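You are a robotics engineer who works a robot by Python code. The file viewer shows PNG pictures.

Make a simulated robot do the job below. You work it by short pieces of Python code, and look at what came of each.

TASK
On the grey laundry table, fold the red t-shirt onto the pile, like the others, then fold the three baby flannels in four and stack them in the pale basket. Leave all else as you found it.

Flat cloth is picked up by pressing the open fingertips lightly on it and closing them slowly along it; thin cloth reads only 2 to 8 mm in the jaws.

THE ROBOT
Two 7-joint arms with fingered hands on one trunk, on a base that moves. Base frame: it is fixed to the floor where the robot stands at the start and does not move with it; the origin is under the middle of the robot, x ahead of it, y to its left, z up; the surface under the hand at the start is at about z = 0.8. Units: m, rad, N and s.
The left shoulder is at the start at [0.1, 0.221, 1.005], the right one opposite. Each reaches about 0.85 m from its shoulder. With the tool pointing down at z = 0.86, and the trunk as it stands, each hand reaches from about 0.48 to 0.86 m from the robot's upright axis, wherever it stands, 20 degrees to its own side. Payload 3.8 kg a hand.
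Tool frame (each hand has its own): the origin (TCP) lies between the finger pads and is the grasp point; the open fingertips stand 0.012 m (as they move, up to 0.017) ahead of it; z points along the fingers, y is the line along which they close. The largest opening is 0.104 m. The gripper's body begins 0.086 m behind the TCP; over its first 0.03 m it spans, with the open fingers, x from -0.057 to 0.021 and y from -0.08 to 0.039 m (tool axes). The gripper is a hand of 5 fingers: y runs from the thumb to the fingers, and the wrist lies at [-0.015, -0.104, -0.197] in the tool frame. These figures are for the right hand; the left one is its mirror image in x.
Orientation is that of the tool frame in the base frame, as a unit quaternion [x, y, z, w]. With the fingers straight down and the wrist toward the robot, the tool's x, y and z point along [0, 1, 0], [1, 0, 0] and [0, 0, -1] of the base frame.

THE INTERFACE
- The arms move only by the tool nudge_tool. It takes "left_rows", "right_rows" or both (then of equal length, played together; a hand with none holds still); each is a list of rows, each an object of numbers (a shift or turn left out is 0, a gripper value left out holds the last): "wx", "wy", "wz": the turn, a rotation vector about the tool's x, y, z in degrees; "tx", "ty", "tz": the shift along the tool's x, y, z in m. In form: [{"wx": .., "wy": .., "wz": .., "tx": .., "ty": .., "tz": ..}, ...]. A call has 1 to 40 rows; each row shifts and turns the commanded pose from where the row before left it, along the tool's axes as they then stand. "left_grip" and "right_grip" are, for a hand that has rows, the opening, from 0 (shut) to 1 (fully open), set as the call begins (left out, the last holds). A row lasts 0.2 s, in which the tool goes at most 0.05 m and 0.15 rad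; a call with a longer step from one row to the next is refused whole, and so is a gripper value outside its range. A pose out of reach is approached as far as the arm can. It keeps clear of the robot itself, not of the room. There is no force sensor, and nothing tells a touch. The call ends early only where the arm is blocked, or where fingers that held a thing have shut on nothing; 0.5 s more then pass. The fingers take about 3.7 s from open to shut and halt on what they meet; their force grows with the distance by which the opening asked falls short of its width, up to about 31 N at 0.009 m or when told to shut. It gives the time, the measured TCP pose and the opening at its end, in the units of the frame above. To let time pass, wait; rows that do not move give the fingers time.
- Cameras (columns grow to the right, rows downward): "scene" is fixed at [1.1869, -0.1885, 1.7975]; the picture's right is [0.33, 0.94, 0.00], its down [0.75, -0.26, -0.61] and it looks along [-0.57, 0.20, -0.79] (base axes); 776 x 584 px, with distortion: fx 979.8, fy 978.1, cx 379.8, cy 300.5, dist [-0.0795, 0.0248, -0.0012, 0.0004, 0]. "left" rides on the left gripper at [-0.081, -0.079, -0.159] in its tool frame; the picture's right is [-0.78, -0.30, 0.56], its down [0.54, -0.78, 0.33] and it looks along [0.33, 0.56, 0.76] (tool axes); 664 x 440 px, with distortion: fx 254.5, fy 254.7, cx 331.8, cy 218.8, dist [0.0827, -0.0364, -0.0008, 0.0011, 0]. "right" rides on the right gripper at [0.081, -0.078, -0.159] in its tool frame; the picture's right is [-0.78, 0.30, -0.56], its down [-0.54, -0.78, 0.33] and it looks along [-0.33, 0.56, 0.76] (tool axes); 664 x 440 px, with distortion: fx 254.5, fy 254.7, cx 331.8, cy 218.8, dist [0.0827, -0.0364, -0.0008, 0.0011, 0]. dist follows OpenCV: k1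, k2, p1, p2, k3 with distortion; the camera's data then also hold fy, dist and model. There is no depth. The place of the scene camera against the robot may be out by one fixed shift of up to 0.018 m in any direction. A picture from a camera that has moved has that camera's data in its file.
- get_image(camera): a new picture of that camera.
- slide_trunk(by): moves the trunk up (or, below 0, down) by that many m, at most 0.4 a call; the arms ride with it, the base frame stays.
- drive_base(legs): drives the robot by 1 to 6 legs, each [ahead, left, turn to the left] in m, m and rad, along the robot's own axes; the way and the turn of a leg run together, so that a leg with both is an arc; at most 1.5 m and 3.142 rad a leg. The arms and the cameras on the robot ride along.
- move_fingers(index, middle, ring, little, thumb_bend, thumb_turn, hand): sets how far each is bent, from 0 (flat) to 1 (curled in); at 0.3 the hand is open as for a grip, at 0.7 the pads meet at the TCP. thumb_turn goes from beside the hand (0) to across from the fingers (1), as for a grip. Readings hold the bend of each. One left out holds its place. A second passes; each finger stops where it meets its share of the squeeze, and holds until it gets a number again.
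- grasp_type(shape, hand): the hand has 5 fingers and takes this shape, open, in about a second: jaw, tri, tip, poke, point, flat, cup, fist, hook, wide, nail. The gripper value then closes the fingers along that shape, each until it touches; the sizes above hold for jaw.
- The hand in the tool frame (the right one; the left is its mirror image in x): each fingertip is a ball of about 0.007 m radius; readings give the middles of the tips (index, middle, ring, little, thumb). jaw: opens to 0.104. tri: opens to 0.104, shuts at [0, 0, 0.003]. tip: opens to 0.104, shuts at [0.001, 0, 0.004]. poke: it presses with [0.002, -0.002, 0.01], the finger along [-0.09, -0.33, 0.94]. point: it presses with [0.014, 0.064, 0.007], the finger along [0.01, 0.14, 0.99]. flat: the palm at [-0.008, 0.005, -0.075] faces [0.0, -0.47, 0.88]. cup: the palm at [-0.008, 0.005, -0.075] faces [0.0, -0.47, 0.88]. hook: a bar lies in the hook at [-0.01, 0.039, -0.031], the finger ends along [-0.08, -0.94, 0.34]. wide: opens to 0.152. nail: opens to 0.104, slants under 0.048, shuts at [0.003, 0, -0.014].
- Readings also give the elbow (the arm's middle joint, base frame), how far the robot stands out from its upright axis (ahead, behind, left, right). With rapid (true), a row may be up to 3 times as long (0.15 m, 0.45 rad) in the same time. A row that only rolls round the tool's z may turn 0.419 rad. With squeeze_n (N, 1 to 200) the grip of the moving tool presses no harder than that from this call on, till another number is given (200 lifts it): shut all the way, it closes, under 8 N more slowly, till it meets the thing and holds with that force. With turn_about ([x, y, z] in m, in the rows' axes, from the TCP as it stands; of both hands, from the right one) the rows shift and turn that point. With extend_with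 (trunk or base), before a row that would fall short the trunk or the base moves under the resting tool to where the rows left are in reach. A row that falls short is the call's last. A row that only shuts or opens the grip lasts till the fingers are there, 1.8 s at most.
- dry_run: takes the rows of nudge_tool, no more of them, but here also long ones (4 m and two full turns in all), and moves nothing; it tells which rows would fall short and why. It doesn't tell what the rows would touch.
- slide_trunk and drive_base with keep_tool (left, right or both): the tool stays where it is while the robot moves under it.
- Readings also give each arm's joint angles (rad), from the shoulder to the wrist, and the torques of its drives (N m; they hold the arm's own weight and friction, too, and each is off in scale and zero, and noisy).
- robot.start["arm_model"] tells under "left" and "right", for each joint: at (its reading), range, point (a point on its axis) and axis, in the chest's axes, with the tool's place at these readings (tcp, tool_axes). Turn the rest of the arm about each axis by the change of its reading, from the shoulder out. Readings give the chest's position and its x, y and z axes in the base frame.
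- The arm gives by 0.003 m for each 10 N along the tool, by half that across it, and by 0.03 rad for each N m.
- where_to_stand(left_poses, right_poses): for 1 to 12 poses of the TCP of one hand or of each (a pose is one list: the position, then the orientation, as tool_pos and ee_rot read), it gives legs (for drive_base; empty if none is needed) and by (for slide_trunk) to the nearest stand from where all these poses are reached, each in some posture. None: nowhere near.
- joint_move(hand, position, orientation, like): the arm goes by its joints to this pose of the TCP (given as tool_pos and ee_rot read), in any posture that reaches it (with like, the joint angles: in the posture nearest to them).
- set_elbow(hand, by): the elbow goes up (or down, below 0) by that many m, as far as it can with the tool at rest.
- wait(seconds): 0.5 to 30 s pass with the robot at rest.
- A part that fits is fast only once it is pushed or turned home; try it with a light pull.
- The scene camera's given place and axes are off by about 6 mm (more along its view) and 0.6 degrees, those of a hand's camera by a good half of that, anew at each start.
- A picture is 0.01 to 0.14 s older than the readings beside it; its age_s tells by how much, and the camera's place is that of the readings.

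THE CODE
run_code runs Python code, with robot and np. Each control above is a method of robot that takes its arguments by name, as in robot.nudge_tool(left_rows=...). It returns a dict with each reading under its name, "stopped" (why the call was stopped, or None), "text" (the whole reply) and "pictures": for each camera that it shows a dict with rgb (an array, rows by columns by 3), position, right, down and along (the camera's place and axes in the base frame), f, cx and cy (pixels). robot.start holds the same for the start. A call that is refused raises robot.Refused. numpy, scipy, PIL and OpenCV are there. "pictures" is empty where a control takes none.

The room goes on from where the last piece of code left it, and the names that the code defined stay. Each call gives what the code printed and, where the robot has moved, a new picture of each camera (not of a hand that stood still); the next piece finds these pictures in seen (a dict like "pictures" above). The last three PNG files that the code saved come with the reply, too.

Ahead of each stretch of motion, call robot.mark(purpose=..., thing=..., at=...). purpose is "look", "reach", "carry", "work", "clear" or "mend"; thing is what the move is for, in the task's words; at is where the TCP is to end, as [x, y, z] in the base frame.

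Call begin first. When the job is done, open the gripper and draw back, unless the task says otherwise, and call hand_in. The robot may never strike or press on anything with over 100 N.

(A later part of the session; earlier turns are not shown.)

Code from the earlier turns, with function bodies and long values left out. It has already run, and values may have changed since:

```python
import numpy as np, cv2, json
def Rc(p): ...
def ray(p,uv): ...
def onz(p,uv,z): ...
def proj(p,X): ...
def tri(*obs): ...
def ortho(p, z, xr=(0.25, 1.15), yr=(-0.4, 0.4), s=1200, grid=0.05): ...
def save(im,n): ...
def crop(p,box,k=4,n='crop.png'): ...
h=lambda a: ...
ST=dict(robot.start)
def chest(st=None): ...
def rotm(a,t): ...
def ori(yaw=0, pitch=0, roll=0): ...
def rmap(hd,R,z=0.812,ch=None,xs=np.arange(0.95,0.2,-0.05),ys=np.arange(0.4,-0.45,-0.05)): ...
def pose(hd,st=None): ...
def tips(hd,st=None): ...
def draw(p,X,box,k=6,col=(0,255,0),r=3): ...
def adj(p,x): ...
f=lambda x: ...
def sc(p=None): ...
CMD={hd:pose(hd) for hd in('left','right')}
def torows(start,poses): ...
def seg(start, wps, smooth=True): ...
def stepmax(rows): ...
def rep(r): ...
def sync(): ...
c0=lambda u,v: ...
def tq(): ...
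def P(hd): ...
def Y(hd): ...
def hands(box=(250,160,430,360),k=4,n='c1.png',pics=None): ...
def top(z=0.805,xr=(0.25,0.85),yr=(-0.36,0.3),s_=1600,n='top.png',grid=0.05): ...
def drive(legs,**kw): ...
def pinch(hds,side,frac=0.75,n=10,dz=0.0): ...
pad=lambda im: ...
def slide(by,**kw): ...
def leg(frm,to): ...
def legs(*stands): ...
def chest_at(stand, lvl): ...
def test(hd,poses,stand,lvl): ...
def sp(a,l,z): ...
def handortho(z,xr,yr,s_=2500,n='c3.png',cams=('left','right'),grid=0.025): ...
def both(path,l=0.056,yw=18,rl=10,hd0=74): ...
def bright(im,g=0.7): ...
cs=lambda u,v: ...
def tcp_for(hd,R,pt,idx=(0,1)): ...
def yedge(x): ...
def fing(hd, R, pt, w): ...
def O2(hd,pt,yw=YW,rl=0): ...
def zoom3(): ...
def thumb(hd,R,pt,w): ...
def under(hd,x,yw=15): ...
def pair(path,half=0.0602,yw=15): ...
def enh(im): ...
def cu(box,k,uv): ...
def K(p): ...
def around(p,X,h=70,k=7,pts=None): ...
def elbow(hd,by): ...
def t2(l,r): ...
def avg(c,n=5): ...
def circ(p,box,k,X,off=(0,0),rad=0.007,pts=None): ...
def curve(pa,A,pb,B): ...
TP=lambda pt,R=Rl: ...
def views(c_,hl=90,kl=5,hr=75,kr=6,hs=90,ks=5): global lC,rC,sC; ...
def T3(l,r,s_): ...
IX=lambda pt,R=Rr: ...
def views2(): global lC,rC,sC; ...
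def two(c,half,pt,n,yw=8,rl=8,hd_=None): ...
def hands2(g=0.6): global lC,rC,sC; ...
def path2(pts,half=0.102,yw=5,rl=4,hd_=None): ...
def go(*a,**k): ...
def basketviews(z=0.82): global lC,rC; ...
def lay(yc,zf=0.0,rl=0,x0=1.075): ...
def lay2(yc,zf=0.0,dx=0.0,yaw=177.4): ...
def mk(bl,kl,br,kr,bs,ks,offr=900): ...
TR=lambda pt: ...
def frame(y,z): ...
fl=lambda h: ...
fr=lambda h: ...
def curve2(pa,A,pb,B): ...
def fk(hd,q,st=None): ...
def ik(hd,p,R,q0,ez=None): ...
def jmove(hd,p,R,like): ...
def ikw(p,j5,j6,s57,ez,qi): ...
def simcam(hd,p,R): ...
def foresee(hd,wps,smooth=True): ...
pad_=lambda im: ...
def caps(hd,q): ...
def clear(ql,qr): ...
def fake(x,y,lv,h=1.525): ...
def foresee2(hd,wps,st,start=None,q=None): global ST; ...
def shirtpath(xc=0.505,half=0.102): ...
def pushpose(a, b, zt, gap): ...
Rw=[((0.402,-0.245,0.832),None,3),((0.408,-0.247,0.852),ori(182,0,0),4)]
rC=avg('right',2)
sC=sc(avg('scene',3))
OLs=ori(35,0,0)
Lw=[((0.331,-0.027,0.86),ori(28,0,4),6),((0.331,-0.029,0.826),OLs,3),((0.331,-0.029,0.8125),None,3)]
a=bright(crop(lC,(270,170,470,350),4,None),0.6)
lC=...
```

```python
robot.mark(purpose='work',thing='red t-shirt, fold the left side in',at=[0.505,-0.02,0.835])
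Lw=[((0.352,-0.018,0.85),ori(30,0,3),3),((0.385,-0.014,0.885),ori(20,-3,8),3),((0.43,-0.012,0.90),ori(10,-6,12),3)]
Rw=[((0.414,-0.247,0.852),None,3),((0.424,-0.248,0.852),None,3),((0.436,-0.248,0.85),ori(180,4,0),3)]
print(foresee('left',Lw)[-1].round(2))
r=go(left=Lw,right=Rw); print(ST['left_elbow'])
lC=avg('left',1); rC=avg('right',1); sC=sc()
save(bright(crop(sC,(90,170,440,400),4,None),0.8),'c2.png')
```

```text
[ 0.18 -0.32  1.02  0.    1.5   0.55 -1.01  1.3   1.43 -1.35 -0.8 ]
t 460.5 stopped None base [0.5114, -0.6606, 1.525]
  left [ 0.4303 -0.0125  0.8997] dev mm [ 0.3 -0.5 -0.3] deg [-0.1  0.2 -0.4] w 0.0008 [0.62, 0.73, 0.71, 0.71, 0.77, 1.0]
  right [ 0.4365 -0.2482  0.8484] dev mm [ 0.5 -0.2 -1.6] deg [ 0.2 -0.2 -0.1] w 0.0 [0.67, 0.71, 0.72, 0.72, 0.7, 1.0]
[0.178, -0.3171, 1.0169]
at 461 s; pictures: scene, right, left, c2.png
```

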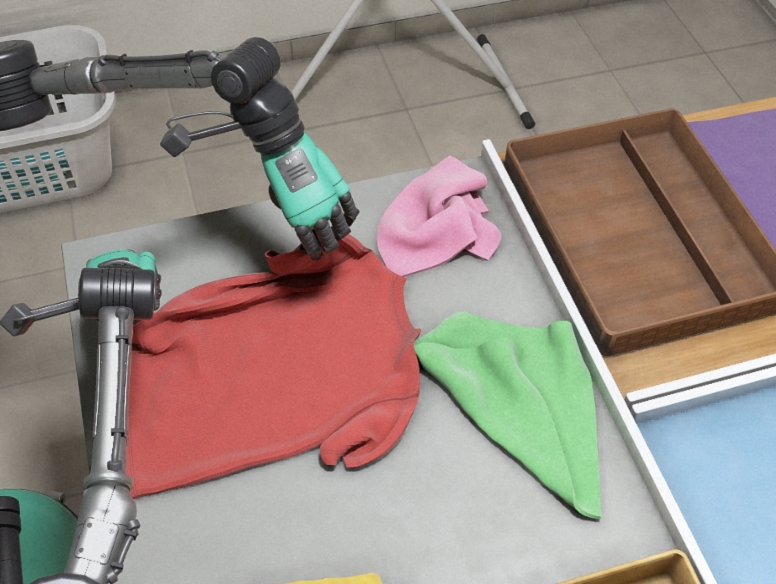

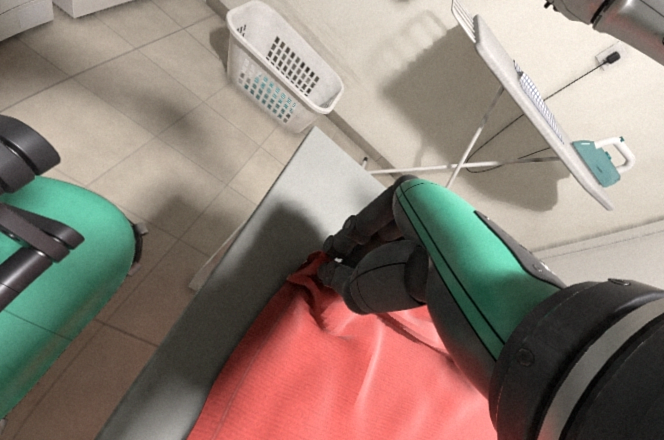

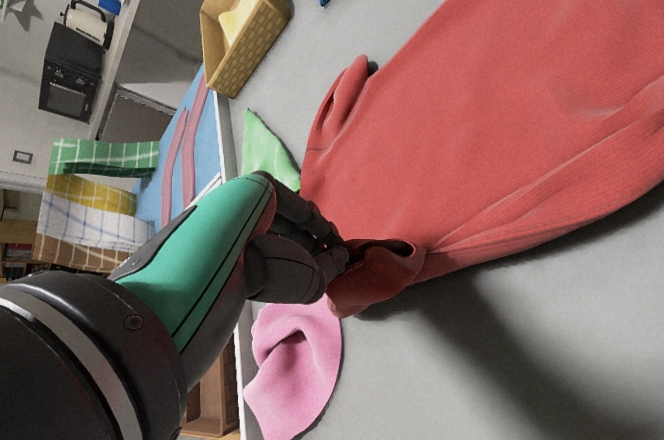

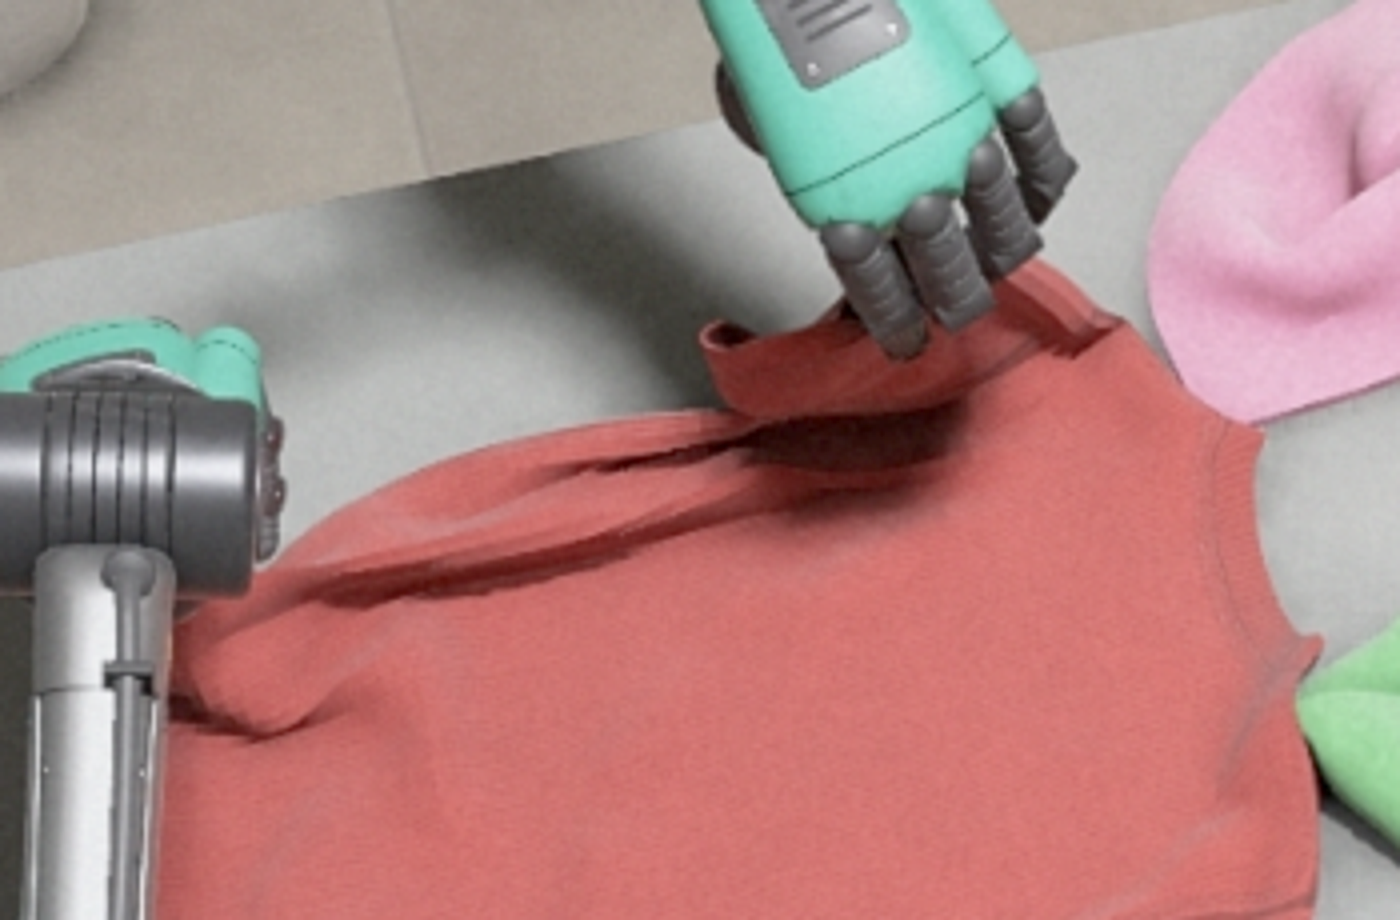

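```python
lC=avg('left',3); rC=avg('right',4)
save(bright(crop(rC,(240,210,440,380),7,None),0.5),'c2.png')
save(bright(crop(lC,(330,60,664,330),4,None),0.8),'c3.png')
```

```text
at 461 s; pictures: c2.png, c3.png
```

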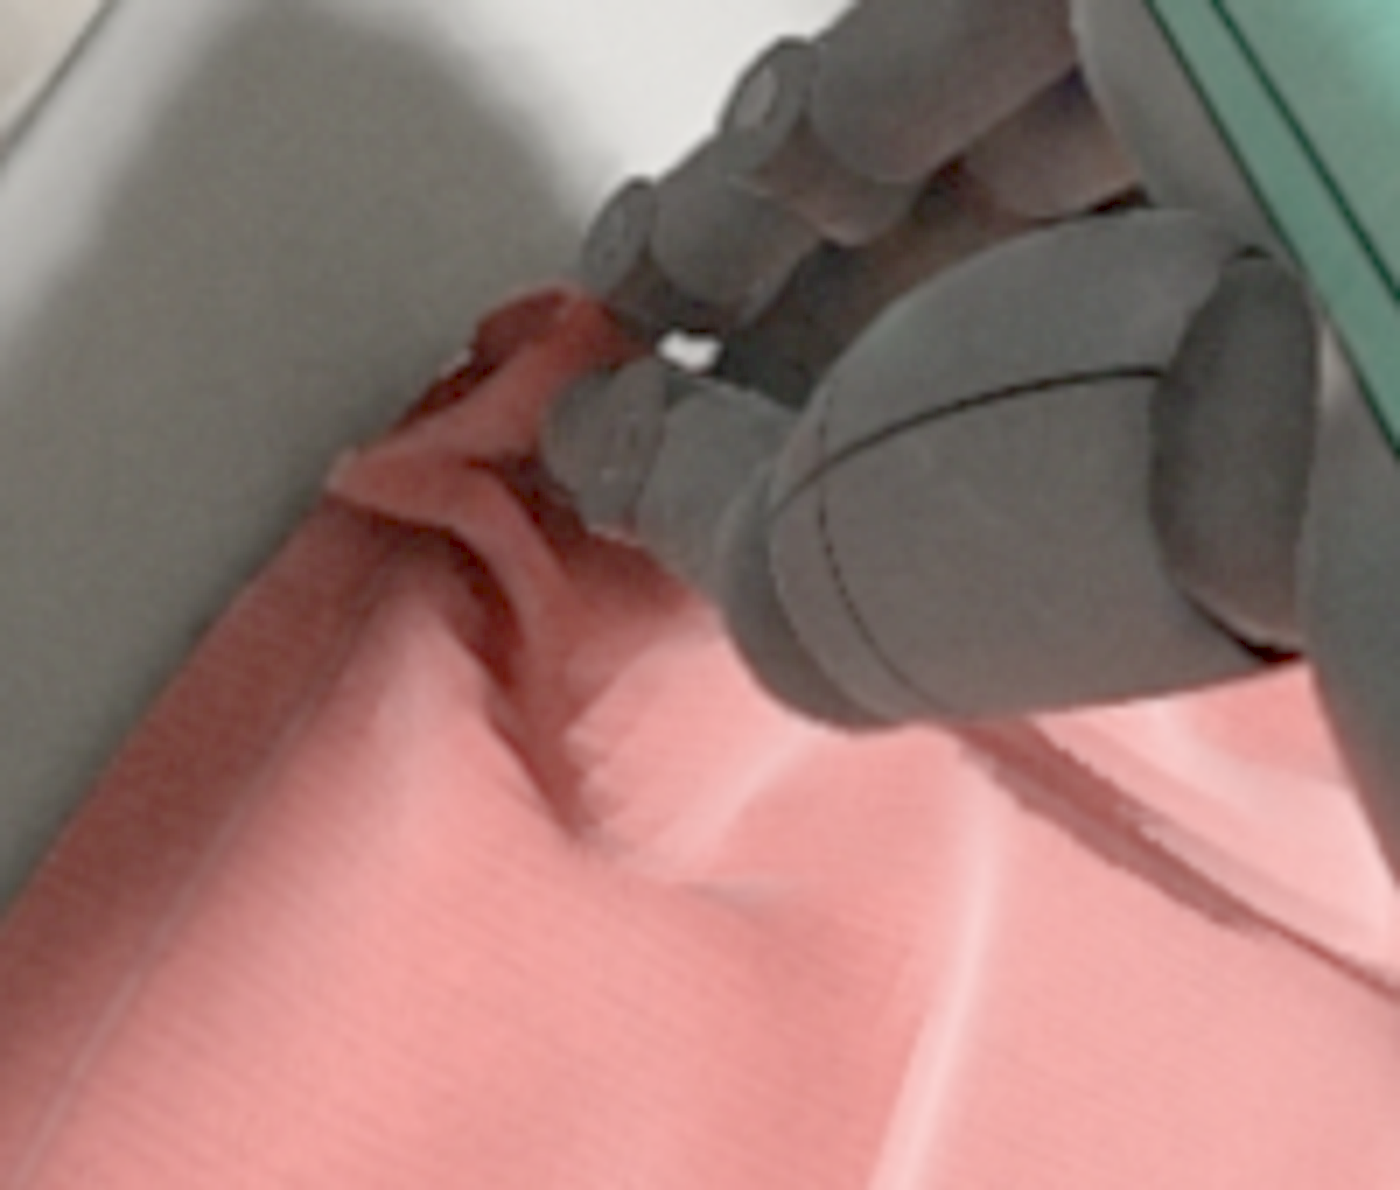

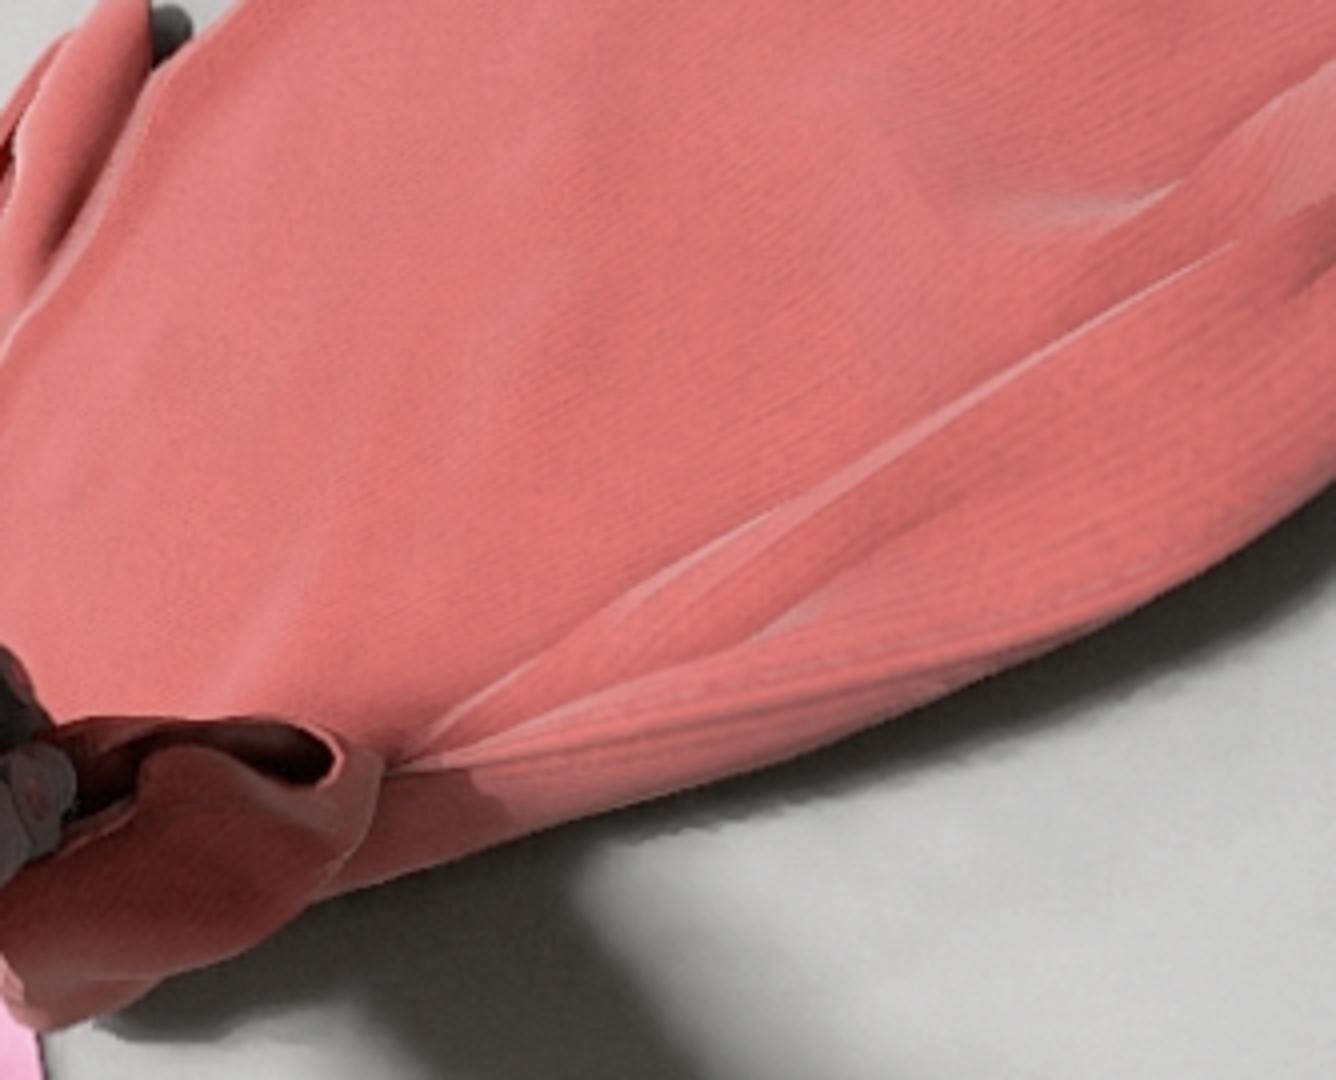

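```python
Lw=[((0.475,-0.012,0.892),ori(8,-9,12),3),((0.512,-0.012,0.862),ori(8,-12,10),3),((0.528,-0.012,0.834),ori(8,-15,8),3)]
Rw=[((0.456,-0.25,0.866),ori(180,6,0),3),((0.483,-0.252,0.853),ori(180,12,0),3),((0.500,-0.254,0.829),ori(180,18,0),3)]
print(foresee('left',Lw)[-1].round(2),foresee('right',Rw)[-1].round(2))
r=go(left=Lw,right=Rw)
lC=avg('left',1); rC=avg('right',1); sC=top(0.81,(0.30,0.72),(-0.34,0.13),2400,grid=0.025)
```

```text
[ 0.28 -0.29  1.02  0.    1.54  0.19 -1.16  0.96  1.32 -1.34 -0.77] [ 0.94 -0.41  0.98  0.    1.28  0.81 -1.29  2.03  1.75 -0.8  -0.68]
t 463.1 stopped None base [0.5114, -0.6606, 1.525]
  left [ 0.5277 -0.013   0.8332] dev mm [-0.3 -1.  -0.8] deg [-0.1 -0.  -0.3] w 0.0008 [0.62, 0.73, 0.71, 0.71, 0.77, 1.0]
  right [ 0.501  -0.254   0.8271] dev mm [ 1.   0.  -1.9] deg [-0.1 -0.2 -0.1] w 0.0 [0.67, 0.71, 0.72, 0.72, 0.7, 1.0]
at 464 s; pictures: scene, right, left, top.png
```

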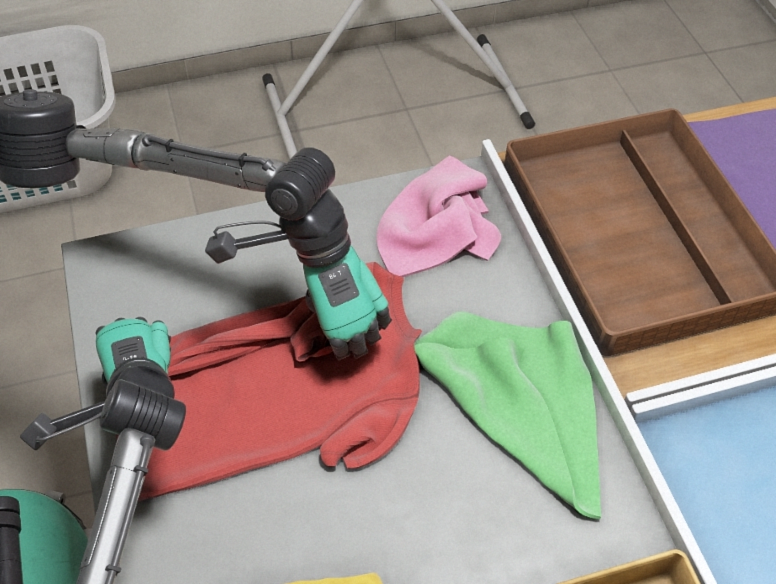

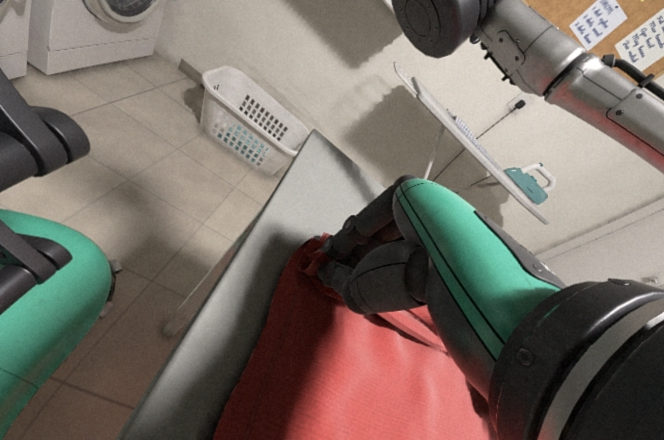

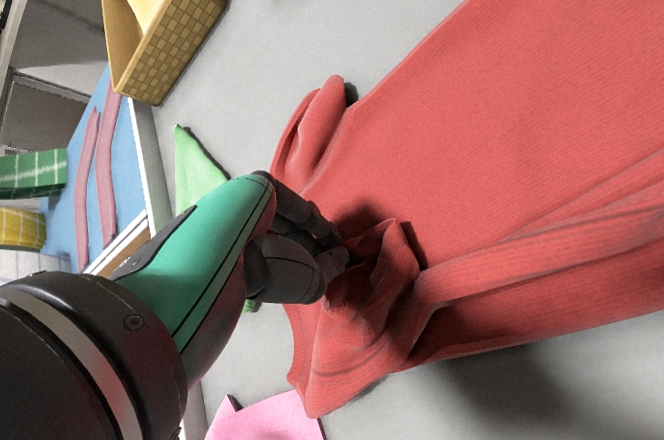

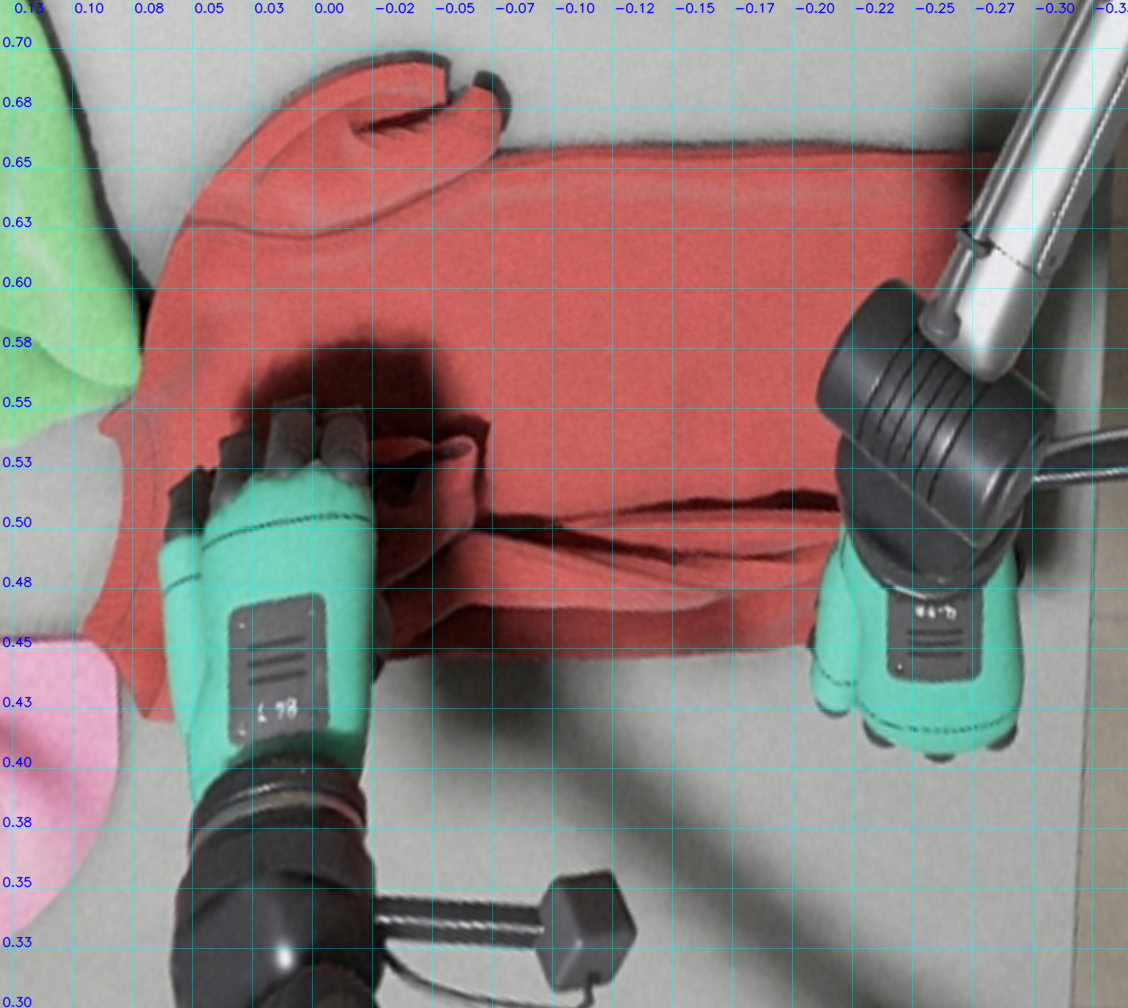

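```python
print(P('left'),P('right'))
```

```text
[ 0.528 -0.012  0.834] [ 0.5   -0.254  0.829]
at 464 s; pictures: none, as the robot has not moved
```

View /workdir/runs/start0/old.txt

```text
     1	
     2	#### code6
     3	
     4	ZC=0.799
     5	cor=[(h((221,1063)),onz(Rr,h((713,461)),ZC)[0]),(h((629,1023)),onz(Rr,h((525,266)),ZC)[0]),(h((805,1069)),np.array([0.791,-0.0245,ZC])),
     6	(h((641,960)),onz(Rr,h((485,279)),ZC)[0]),(h((872,739)),np.array([0.602,0.0884,ZC])),(h((823,612)),onz(Lf,h((1025,415)),ZC)[0]),
     7	(h((524,548)),onz(Rr,h((54,737)),ZC)[0]),(h((490,511)),onz(Rr,h((29,853)),ZC)[0]),(h((854,863)),np.array([0.679,0.0459,ZC])),(h((729,532)),onz(Lf,h((1228,501)),ZC)[0])]
     8	tr,tl=tips('right'),tips('left')
     9	cor+=[((90+578/7-.5,270+535/7-.5),tr[0]),((90+342/7-.5,270+590/7-.5),tr[2]),((490+(1137-770)/7-.5,110+630/7-.5),tl[0]),((490+(880-770)/7-.5,110+130/7-.5),tl[4])]
    10	def adj(p,x):
    11	    q=dict(p); Rm=Rot.from_rotvec(x[3:]).as_matrix()
    12	    q['position']=np.array(p['position'])+x[:3]
    13	    for k in('right','down','along'): q[k]=Rm@np.array(p[k])
    14	    return q
    15	UV=np.array([c[0] for c in cor]); XX=np.array([c[1] for c in cor])
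    16	f=lambda x: np.r_[(proj(adj(S,x),XX)-UV).ravel()/2,x[:3]/0.012,x[3:]/0.012]
    17	SX=least_squares(f,np.zeros(6)).x; print(SX.round(4)); print((proj(adj(S,SX),XX)-UV).round(1).T)
    18	def sc(p=None): return adj(p or robot.get_image(camera='scene')['pictures']['scene'],SX)
    19	S1=sc(S)
    20	pts=dict(far_hem=(221,1063),near_hem=(163,630),far_pit=(641,960),near_pit=(524,548),far_sl_lo=(629,1023),far_sl_top=(805,1069),near_sl_lo=(490,511),near_sl_top=(594,429),far_sh=(854,863),near_sh=(729,532),far_neck=(872,739),near_neck=(823,612),tab_near_r=(123,487),tab_r=(212,1160),tab_near_l=(960,313))
    21	SH={k:onz(S1,h(v),ZC)[0] for k,v in pts.items()}
    22	for k,v in SH.items(): print(k,v.round(3))
    23	print('table far corner',onz(Rr,h((811,200)),0.797))
    24	
    25	from scipy.spatial.transform import Slerp
    26	from scipy.interpolate import PchipInterpolator
    27	CMD={hd:pose(hd) for hd in('left','right')}
    28	def torows(start,poses):
    29	    rows=[]; p,R=start
    30	    for P,Q in poses:
    31	        t=R.T@(np.array(P)-p); w=np.degrees(Rot.from_matrix(R.T@Q).as_rotvec())
    32	        rows.append(dict(tx=float(t[0]),ty=float(t[1]),tz=float(t[2]),wx=float(w[0]),wy=float(w[1]),wz=float(w[2])))
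    33	        p,R=np.array(P,float),Q
    34	    return rows
    35	def seg(start,wps,smooth=True):
    36	    # wps: [(pos,R,n_rows),...]; smooth curve through the way points
    37	    T=np.r_[0,np.cumsum([w[2] for w in wps])]
    38	    Pp=np.array([start[0]]+[w[0] for w in wps],float); Rs=[start[1]]
    39	    for w in wps: Rs.append(Rs[-1] if w[1] is None else w[1])
    40	    t=np.arange(1,T[-1]+1)
    41	    P=PchipInterpolator(T,Pp)(t) if smooth else np.stack([np.interp(t,T,Pp[:,i]) for i in range(3)],1)
    42	    Q=Slerp(T,Rot.from_matrix(np.array(Rs)))(t).as_matrix()
    43	    return list(zip(P,Q))
    44	def stepmax(rows):
    45	    return max(np.linalg.norm([r['tx'],r['ty'],r['tz']]) for r in rows),max(np.radians(np.linalg.norm([r['wx'],r['wy'],r['wz']])) for r in rows)
    46	def rep(r):
    47	    ST.update({k:v for k,v in r.items() if k!='pictures'})
    48	    print('t',r['time_s'],'stopped',r['stopped'],'base',ST['robot x, y, heading'])
    49	    for hd in('left','right'):
    50	        p,R=pose(hd); print(' ',hd,p,'dev mm',((p-CMD[hd][0])*1e3).round(1),'deg',np.degrees(Rot.from_matrix(R@CMD[hd][1].T).as_rotvec()).round(1),'w',ST[hd+'_gripper_width'],ST[hd+'_bend'])
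    51	def go(left=None,right=None,lg=None,rg=None,dry=False,smooth=True,**kw):
    52	    a={}; ps={}
    53	    for hd,w in(('left',left),('right',right)):
    54	        if w is not None: ps[hd]=seg(CMD[hd],w,smooth)
    55	    n=max(len(v) for v in ps.values())
    56	    for hd in ps:
    57	        ps[hd]+= [ps[hd][-1]]*(n-len(ps[hd]))
    58	        a[hd+'_rows']=torows(CMD[hd],ps[hd])
    59	    if dry:
    60	        print({k:np.round(stepmax(v),3) for k,v in a.items()}); r=robot.dry_run(**a); print(r['text']); return r
    61	    if lg is not None: a['left_grip']=lg
    62	    if rg is not None: a['right_grip']=rg
    63	    r=robot.nudge_tool(**a,**kw)
    64	    for hd in ps: CMD[hd]=ps[hd][-1]
    65	    rep(r)
    66	    if r['stopped']: print(r['text'][:600]); sync()
    67	    return r
    68	def sync():
    69	    for hd in('left','right'): CMD[hd]=pose(hd)
    70	go(left=[([0.76,-0.055,0.86],ori(-30),12),([0.76,-0.055,0.81],None,3),([0.63,-0.048,0.93],None,6),([0.49,-0.04,0.82],None,6)],
    71	   right=[([0.675,-0.29,0.86],ori(-3),12),([0.675,-0.29,0.81],None,3),([0.62,-0.287,0.86],None,6),([0.55,-0.283,0.82],None,6)],dry=True);
    72	
    73	#### code7
    74	
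    75	robot.mark(purpose='reach',thing='red t-shirt, far sleeve and far hem corner',at=[0.739,-0.041,0.812])
    76	r=go(left=[([0.62,0.08,0.945],ori(-15),6),([0.73,-0.034,0.875],ori(-25),6),([0.739,-0.041,0.84],None,3)],
    77	     right=[([0.60,-0.265,0.925],ori(-2),6),([0.655,-0.295,0.87],ori(-3),6),([0.658,-0.297,0.84],None,3)],lg=0.036/0.104,rg=0.027/0.104)
    78	for hd in('left','right'): print(ST[hd+'_fingertips'],ST[hd+'_joint torques'])
    79	print(ST['chest position'])
    80	
    81	#### code10
    82	
    83	def tq():
    84	    for hd in('left','right'): print('   ',hd,ST[hd+'_joint torques'],'tipz',(tips(hd)[:,2]-0.007).round(4))
    85	r=go(left=[([0.732,-0.042,0.818],None,3),([0.7316,-0.042,0.810],None,3)],right=[([0.6605,-0.297,0.818],None,3),([0.6605,-0.297,0.810],None,3)]); tq()
    86	
    87	#### code12
    88	
    89	def P(hd): return CMD[hd][0].copy()
    90	def Y(hd): return CMD[hd][1][:,1].copy()
    91	pl=P('left')-0.013*Y('left'); pl[2]=0.8115
    92	pr=P('right')-0.010*Y('right'); pr[2]=0.8135
    93	r=go(left=[(pl,None,7),(pl,None,3)],right=[(pr,None,5),(pr,None,5)],lg=0,rg=0,smooth=False); tq()
    94	def hands(box=(250,160,430,360),k=4,n='c1.png',pics=None):
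    95	    pics=pics or {c:robot.get_image(camera=c)['pictures'][c] for c in('left','right')}
    96	    save(np.hstack([crop(pics['left'],box,k,None),crop(pics['right'],box,k,None)]),n)
    97	hands()
    98	
    99	#### code13
   100	
   101	robot.mark(purpose='work',thing='red t-shirt, fold the far side in',at=[0.54,-0.028,0.825])
   102	r=go(left=[([0.703,-0.036,0.85],ori(-22),3),([0.668,-0.034,0.88],ori(-15),3),([0.628,-0.032,0.892],ori(-10),3)],
   103	     right=[([0.645,-0.296,0.831],None,3),([0.633,-0.295,0.841],None,3),([0.618,-0.294,0.846],None,3)])
   104	hands()
   105	
   106	#### code15
   107	
   108	r=go(left=[([0.59,-0.030,0.876],ori(-2),3),([0.56,-0.028,0.848],ori(5),3),([0.546,-0.027,0.828],ori(8),3)],
   109	     right=[([0.603,-0.293,0.842],None,3),([0.590,-0.293,0.833],None,3),([0.583,-0.292,0.825],None,3)])
   110	hands()
   111	s=sc(seen['scene']); save(ortho(s,0.806,(0.25,0.85),(-0.36,0.3),1600),'c2.png')
   112	
   113	#### code17
   114	
   115	robot.mark(purpose='clear',thing='red t-shirt, far flap',at=[0.51,-0.03,0.828])
   116	r=go(left=[([0.528,-0.029,0.825],None,5),([0.508,-0.032,0.826],None,3)],right=[([0.567,-0.291,0.825],None,5),([0.548,-0.290,0.826],None,3)],lg=0.3,rg=0.27,smooth=False)
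   117	s=top(0.804); crop(s,(60,280,460,500),4,'c2.png'); hands()
   118	
   119	#### code18
   120	
   121	Lw=[([0.485,-0.045,0.823],ori(12),3),([0.462,-0.058,0.824],None,3),([0.455,-0.06,0.85],None,3)]
   122	Rw=[([0.530,-0.289,0.823],None,3),([0.518,-0.288,0.826],None,3),([0.515,-0.288,0.85],None,3)]
   123	d=go(left=Lw,right=Rw,dry=True)
   124	if 'every row is in reach' in d['text']:
   125	    r=go(left=Lw,right=Rw)
   126	    print(ST['left_elbow'],ST['chest position'])
   127	    s=top(0.804); crop(s,(60,240,460,500),4,'c2.png'); hands()
   128	
   129	#### code19
   130	
   131	robot.mark(purpose='reach',thing='red t-shirt, near sleeve and near hem corner',at=[0.35,-0.034,0.815])
   132	def drive(legs,**kw):
   133	    r=robot.drive_base(legs=legs,**kw); ST.update({k:v for k,v in r.items() if k!='pictures'}); sync(); rep(r)
   134	    if r['stopped']: print(r['text'][:700])
   135	    return r
   136	r=drive([[-0.13,0,0]])
   137	pl_=robot.get_image(camera='left')['pictures']['left']; pr_=robot.get_image(camera='right')['pictures']['right']
   138	save(np.hstack([ortho(p,0.803,(0.24,0.56),(-0.36,0.1),1500) for p in (pl_,pr_)]),'c3.png')
   139	s=top(0.803)
   140	
   141	#### code20
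   142	
   143	r=go(left=[([0.349,-0.039,0.835],ori(18),3),([0.354,-0.035,0.819],None,2),([0.354,-0.035,0.812],None,2)],
   144	     right=[([0.403,-0.289,0.835],ori(-3),3),([0.4063,-0.289,0.820],None,2),([0.4063,-0.289,0.8135],None,2)]); tq()
   145	hands(n='c2.png')
   146	def pinch(hds,side,frac=0.75,n=10,dz=0.0):
   147	    a={}
   148	    for hd,sd in zip(hds,side):
   149	        w=ST[hd+'_gripper_width']; k=max(2,int(round(w/0.028/0.2)))
   150	        p=P(hd)+sd*frac*w/2*Y(hd); p[2]+=dz
   151	        a[hd]=[(p,None,k),(p,None,3)]; a[hd[0]+'g']=0
   152	    return go(**a,smooth=False)
   153	dev=[pose(hd)[0][2]-CMD[hd][0][2] for hd in('left','right')]
   154	if min(dev)>0.0012:
	< truncated lines 155-402 >
   403	
   404	#### code53
   405	
   406	robot.mark(purpose='mend',thing='red t-shirt, all layers of the open end',at=[0.586,-0.34,0.809])
   407	def thumb(hd,R,pt,w): return np.array(pt,float)-R@np.array([0,-w/2-0.007,0.003])
   408	def under(hd,x,yw=15):
   409	    ye=yedge(x); R55=O2(hd,55,yw+1); R68=O2(hd,67,yw)
   410	    sg=1 if hd=='right' else -1
   411	    return [(fing(hd,R55,[x-sg*0.003,ye+0.003,0.838],0.04),R55,6),(fing(hd,R55,[x-sg*0.005,ye+0.005,0.845],0.082),R55,7),
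   412	            (thumb(hd,R68,[x,ye-0.032,0.747],0.085),R68,3),(thumb(hd,R68,[x,ye-0.011,0.749],0.085),R68,3)],(thumb(hd,R68,[x,ye-0.010,0.800],0.004),R68,12)
   413	w,wr_end=under('right',0.586)
   414	d=go(right=w+[wr_end],dry=True)
   415	if 'every row is in reach' in d['text']:
   416	    r=go(right=w,rg=0.085/0.104); print(tips('right'))
   417	    l_=robot.get_image(camera='left')['pictures']['left']; r_=robot.get_image(camera='right')['pictures']['right']
   418	    save(np.hstack([bright(crop(l_,(270,100,580,370),3,None),0.6),bright(crop(r_,(100,100,410,370),3,None),0.6)]),'c1.png')
   419	
   420	#### code54
   421	
   422	wl,wl_end=under('left',0.461)
   423	pr=P('right')
   424	Lw=wl+[(wl[-1][0]+[0,0,-0.021],None,3)]
   425	Rw=[(pr+[0,0,-0.021],None,3)]
   426	d=go(left=Lw,right=Rw,dry=True)
   427	if 'every row is in reach' in d['text']:
   428	    r=go(left=Lw,right=Rw,lg=0.085/0.104); tq()
   429	    zoom3()
   430	
   431	#### code55
   432	
   433	pl,pr=P('left'),P('right')
   434	r=go(left=[(pl+[0.0006,0.014,-0.0005],None,4),(pl+[0.0006,0.014,0.012],None,2),(wl[-1][0]+[0,0.001,0.002],None,3)],
   435	     right=[(pr+[0.0007,0.017,-0.002],None,4),(pr+[0.0007,0.017,0.012],None,2),(w[-1][0]+[0,0.001,0.002],None,3)],smooth=False)
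   436	l_=robot.get_image(camera='left')['pictures']['left']; r_=robot.get_image(camera='right')['pictures']['right']
   437	save(np.hstack([bright(crop(l_,(270,100,580,370),3,None),0.6),bright(crop(r_,(100,100,410,370),3,None),0.6)]),'c1.png')
   438	s=top(0.808,(0.35,0.75),(-0.42,-0.1),2400); print(tips('left')[4],tips('right')[4])
   439	
   440	#### code57
   441	
   442	robot.mark(purpose='mend',thing='red t-shirt, folded bundle',at=[0.468,-0.30,0.85])
   443	pl,pr=P('left'),P('right')
   444	r=go(left=[(pl+[0,0,-0.0255],None,3),(pl+[0.001,0.018,-0.026],None,4)],right=[(pr+[0,0,-0.026],None,3),(pr+[0.001,0.028,-0.0265],None,4)],smooth=False); tq()
   445	W={}
   446	for hd,x in(('left',0.466),('right',0.580)):
   447	    ye=yedge(x)
   448	    W[hd]=[(P(hd)+[0,-0.004,0.022],None,2),(thumb(hd,O2(hd,58,17),[x,ye-0.05,0.77],0.078),O2(hd,58,17),3),(thumb(hd,O2(hd,33,18,4),[x,ye-0.052,0.825],0.06),O2(hd,33,18,4),4),
   449	           (thumb(hd,O2(hd,5,18,8),[x,ye-0.005,0.862],0.052),O2(hd,5,18,8),5)]
   450	d=go(**W,dry=True)
   451	if 'every row is in reach' in d['text']:
   452	    r=go(**W,lg=0.5,rg=0.5)
   453	    handortho(0.815,(0.40,0.65),(-0.38,-0.15),cams=('left','right','scene'))
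   454	
   455	#### code58
   456	
   457	robot.mark(purpose='reach',thing='red t-shirt, all layers of the open end',at=[0.466,-0.31,0.775])
   458	W={}
   459	for hd,x in(('left',0.464),('right',0.584)):
   460	    ye=yedge(x); R7=O2(hd,70,15)
   461	    W[hd]=[(thumb(hd,O2(hd,28,18,4),[x,ye-0.062,0.835],0.07),O2(hd,28,18,4),4),(thumb(hd,O2(hd,56,17),[x,ye-0.062,0.772],0.085),O2(hd,56,17),4),
   462	           (thumb(hd,R7,[x,ye-0.02,0.748],0.085),R7,3),(thumb(hd,R7,[x,ye+0.006,0.742],0.085),R7,2),(thumb(hd,R7,[x,ye+0.007,0.7235],0.085),R7,3)]
   463	d=go(**W,dry=True)
   464	if 'every row is in reach' in d['text']:
   465	    r=go(**W,lg=0.085/0.104,rg=0.085/0.104); tq()
   466	    def zoom4(n='c1.png'):
   467	        global l_,r_
   468	        l_=robot.get_image(camera='left')['pictures']['left']; r_=robot.get_image(camera='right')['pictures']['right']
   469	        save(np.hstack([bright(crop(l_,(270,80,580,350),3,None),0.6),bright(crop(r_,(100,80,410,350),3,None),0.6)]),n)
   470	    zoom4()
   471	
   472	#### code60
   473	
   474	W={}
   475	for hd,x in(('left',0.464),('right',0.584)):
   476	    ye=yedge(x); R7=O2(hd,70,15); p=P(hd); dz=0 if hd=='left' else -0.001
   477	    W[hd]=[(p+[-0.0008,-0.0175,dz],None,4),(p+[-0.0008,-0.0175,0.012],None,2),(thumb(hd,R7,[x,ye-0.0095,0.764],0.085),R7,3)]
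   478	r=go(**W,smooth=False); print(tips('left')[4],tips('right')[4]); zoom4(); s=top(0.806,(0.35,0.75),(-0.42,-0.1),2400)
   479	
   480	#### code61
   481	
   482	W={}
   483	for hd,x in(('left',0.464),('right',0.584)):
   484	    ye=yedge(x); R7=O2(hd,70,15)
   485	    W[hd]=[(thumb(hd,R7,[x,ye-0.0085,0.801],0.03),R7,10),(thumb(hd,R7,[x,ye-0.0085,0.801],0.03),R7,1)]
   486	r=go(**W,lg=0.03/0.104,rg=0.03/0.104,smooth=False); print(tips('left')[4],tips('right')[4])
   487	l_=robot.get_image(camera='left')['pictures']['left']; r_=robot.get_image(camera='right')['pictures']['right']
   488	save(np.hstack([bright(crop(l_,(290,225,400,325),7,None),0.5),bright(crop(l_,(460,130,570,230),7,None),0.5)]),'c1.png')
   489	save(np.hstack([bright(crop(r_,(110,130,220,230),7,None),0.5),bright(crop(r_,(270,235,380,335),7,None),0.5)]),'c2.png')
   490	
   491	#### code62
   492	
   493	W={}
   494	for hd,x in(('left',0.464),('right',0.584)):
   495	    ye=yedge(x); R7=O2(hd,70,15)
   496	    W[hd]=[(thumb(hd,R7,[x,ye-0.007,0.806],0.002),R7,5),(thumb(hd,R7,[x,ye-0.007,0.806],0.002),R7,2)]
   497	r=go(**W,lg=0,rg=0,smooth=False)
   498	robot.mark(purpose='carry',thing='red t-shirt, onto the pile',at=[0.83,-0.235,0.86])
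   499	pl,pr=P('left'),P('right')
   500	r=go(left=[(pl+[0,0.004,0.025],O2('left',64,15),2),(pl+[0.001,0.018,0.06],O2('left',58,15),3)],right=[(pr+[0,0.004,0.025],O2('right',64,15),2),(pr+[0.001,0.018,0.06],O2('right',58,15),3)])
   501	l_=robot.get_image(camera='left')['pictures']['left']; r_=robot.get_image(camera='right')['pictures']['right']
   502	save(np.hstack([bright(crop(l_,(270,100,580,370),3,None),0.6),bright(crop(r_,(100,100,410,370),3,None),0.6)]),'c1.png')
   503	
   504	#### code63
   505	
   506	pl,pr=P('left'),P('right')
   507	Lw=[([0.466,-0.285,0.925],O2('left',54,15),3),([0.467,-0.24,0.975],O2('left',50,15),3),([0.468,-0.205,1.035],O2('left',48,15),4)]
   508	Rw=[([0.586,-0.291,0.925],O2('right',54,15),3),([0.587,-0.246,0.975],O2('right',50,15),3),([0.588,-0.211,1.035],O2('right',48,15),4)]
   509	d=go(left=Lw,right=Rw,dry=True)
   510	if 'every row is in reach' in d['text']:
   511	    r=go(left=Lw,right=Rw); s=sc(); crop(s,(0,150,330,500),3,'c2.png')
   512	    r=drive(legs((0.83,-0.715,1.53)))
   513	    l_=robot.get_image(camera='left')['pictures']['left']; r_=robot.get_image(camera='right')['pictures']['right']
   514	    save(np.hstack([bright(crop(l_,(200,100,664,440),2,None),0.7),bright(crop(r_,(0,100,464,440),2,None),0.7)]),'c1.png')
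   515	
   516	#### code65
   517	
   518	def pair(path,half=0.0602,yw=15):
   519	    Lw=[];Rw=[]
   520	    for x,y,z,hd_,pt,n in path:
   521	        u=np.array([np.sin(np.radians(hd_)),-np.cos(np.radians(hd_)),0]); c=np.array([x,y,z])
   522	        Lw.append((c-half*u,ori(hd_-yw,pt),n)); Rw.append((c+half*u,ori(hd_+yw,pt),n))
   523	    return dict(left=Lw,right=Rw)
   524	w=pair([(0.906,-0.12,1.005,88,48,4),(0.908,-0.117,0.98,88,48,3),(0.902,-0.16,0.945,86,50,4)])
   525	d=go(**w,dry=True)
   526	if 'every row is in reach' in d['text']:
   527	    r=go(**w)
   528	    l_=robot.get_image(camera='left')['pictures']['left']; r_=robot.get_image(camera='right')['pictures']['right']
   529	    save(np.hstack([ortho(p,0.836,(0.75,1.03),(-0.3,0.0),2500,0.025) for p in (l_,r_)]),'c4.png')
   530	
   531	#### code66
   532	
   533	w=pair([(0.895,-0.20,0.903,84.5,53,3),(0.890,-0.222,0.868,83.5,56,3),(0.889,-0.228,0.852,83,58,2)])
   534	d=go(**w,dry=True)
   535	if 'every row is in reach' in d['text']:
   536	    r=go(**w); tq()
   537	    zoom4(); s=sc(); crop(s,(200,500,450,584),5,'c2.png'); print(onz(s,[(372,562)],0.855))
   538	
   539	#### code67
   540	
   541	robot.mark(purpose='clear',thing='red t-shirt',at=[0.80,-0.24,1.0])
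   542	W={}
   543	for hd in('left','right'):
   544	    p=P(hd)+[0,0,0.007]+0.014*Y(hd); back=np.array([-0.09,-0.996,0])+(np.array([-0.1,0,0]) if hd=='left' else np.array([0.1,0,0]))
   545	    W[hd]=[(p,None,5),(p+0.03*back+[0,0,0.001],None,3),(p+0.07*back+[0,0,0.002],None,3)]
   546	d=go(**W,dry=True,smooth=False)
   547	if 'every row is in reach' in d['text']:
   548	    r=go(**W,lg=0.028/0.104,rg=0.028/0.104,smooth=False)
   549	    zoom4()
   550	    Lw=[([0.80,-0.275,0.93],ori(75,45),3),([0.74,-0.2,1.02],ori(80,15),6),([0.69,-0.13,1.05],ori(85,0),4)]
   551	    Rw=[([0.965,-0.29,0.93],ori(98,45),3),([0.985,-0.22,1.02],ori(92,15),6),([1.0,-0.16,1.05],ori(88,0),4)]
   552	    d=go(left=Lw,right=Rw,dry=True)
   553	    if 'every row is in reach' in d['text']:
   554	        r=go(left=Lw,right=Rw)
   555	        l_=robot.get_image(camera='left')['pictures']['left']; r_=robot.get_image(camera='right')['pictures']['right']
   556	        save(np.hstack([ortho(p,0.85,(0.75,1.03),(-0.33,0.0),2500,0.025) for p in (l_,r_)]),'c4.png')
   557	
```

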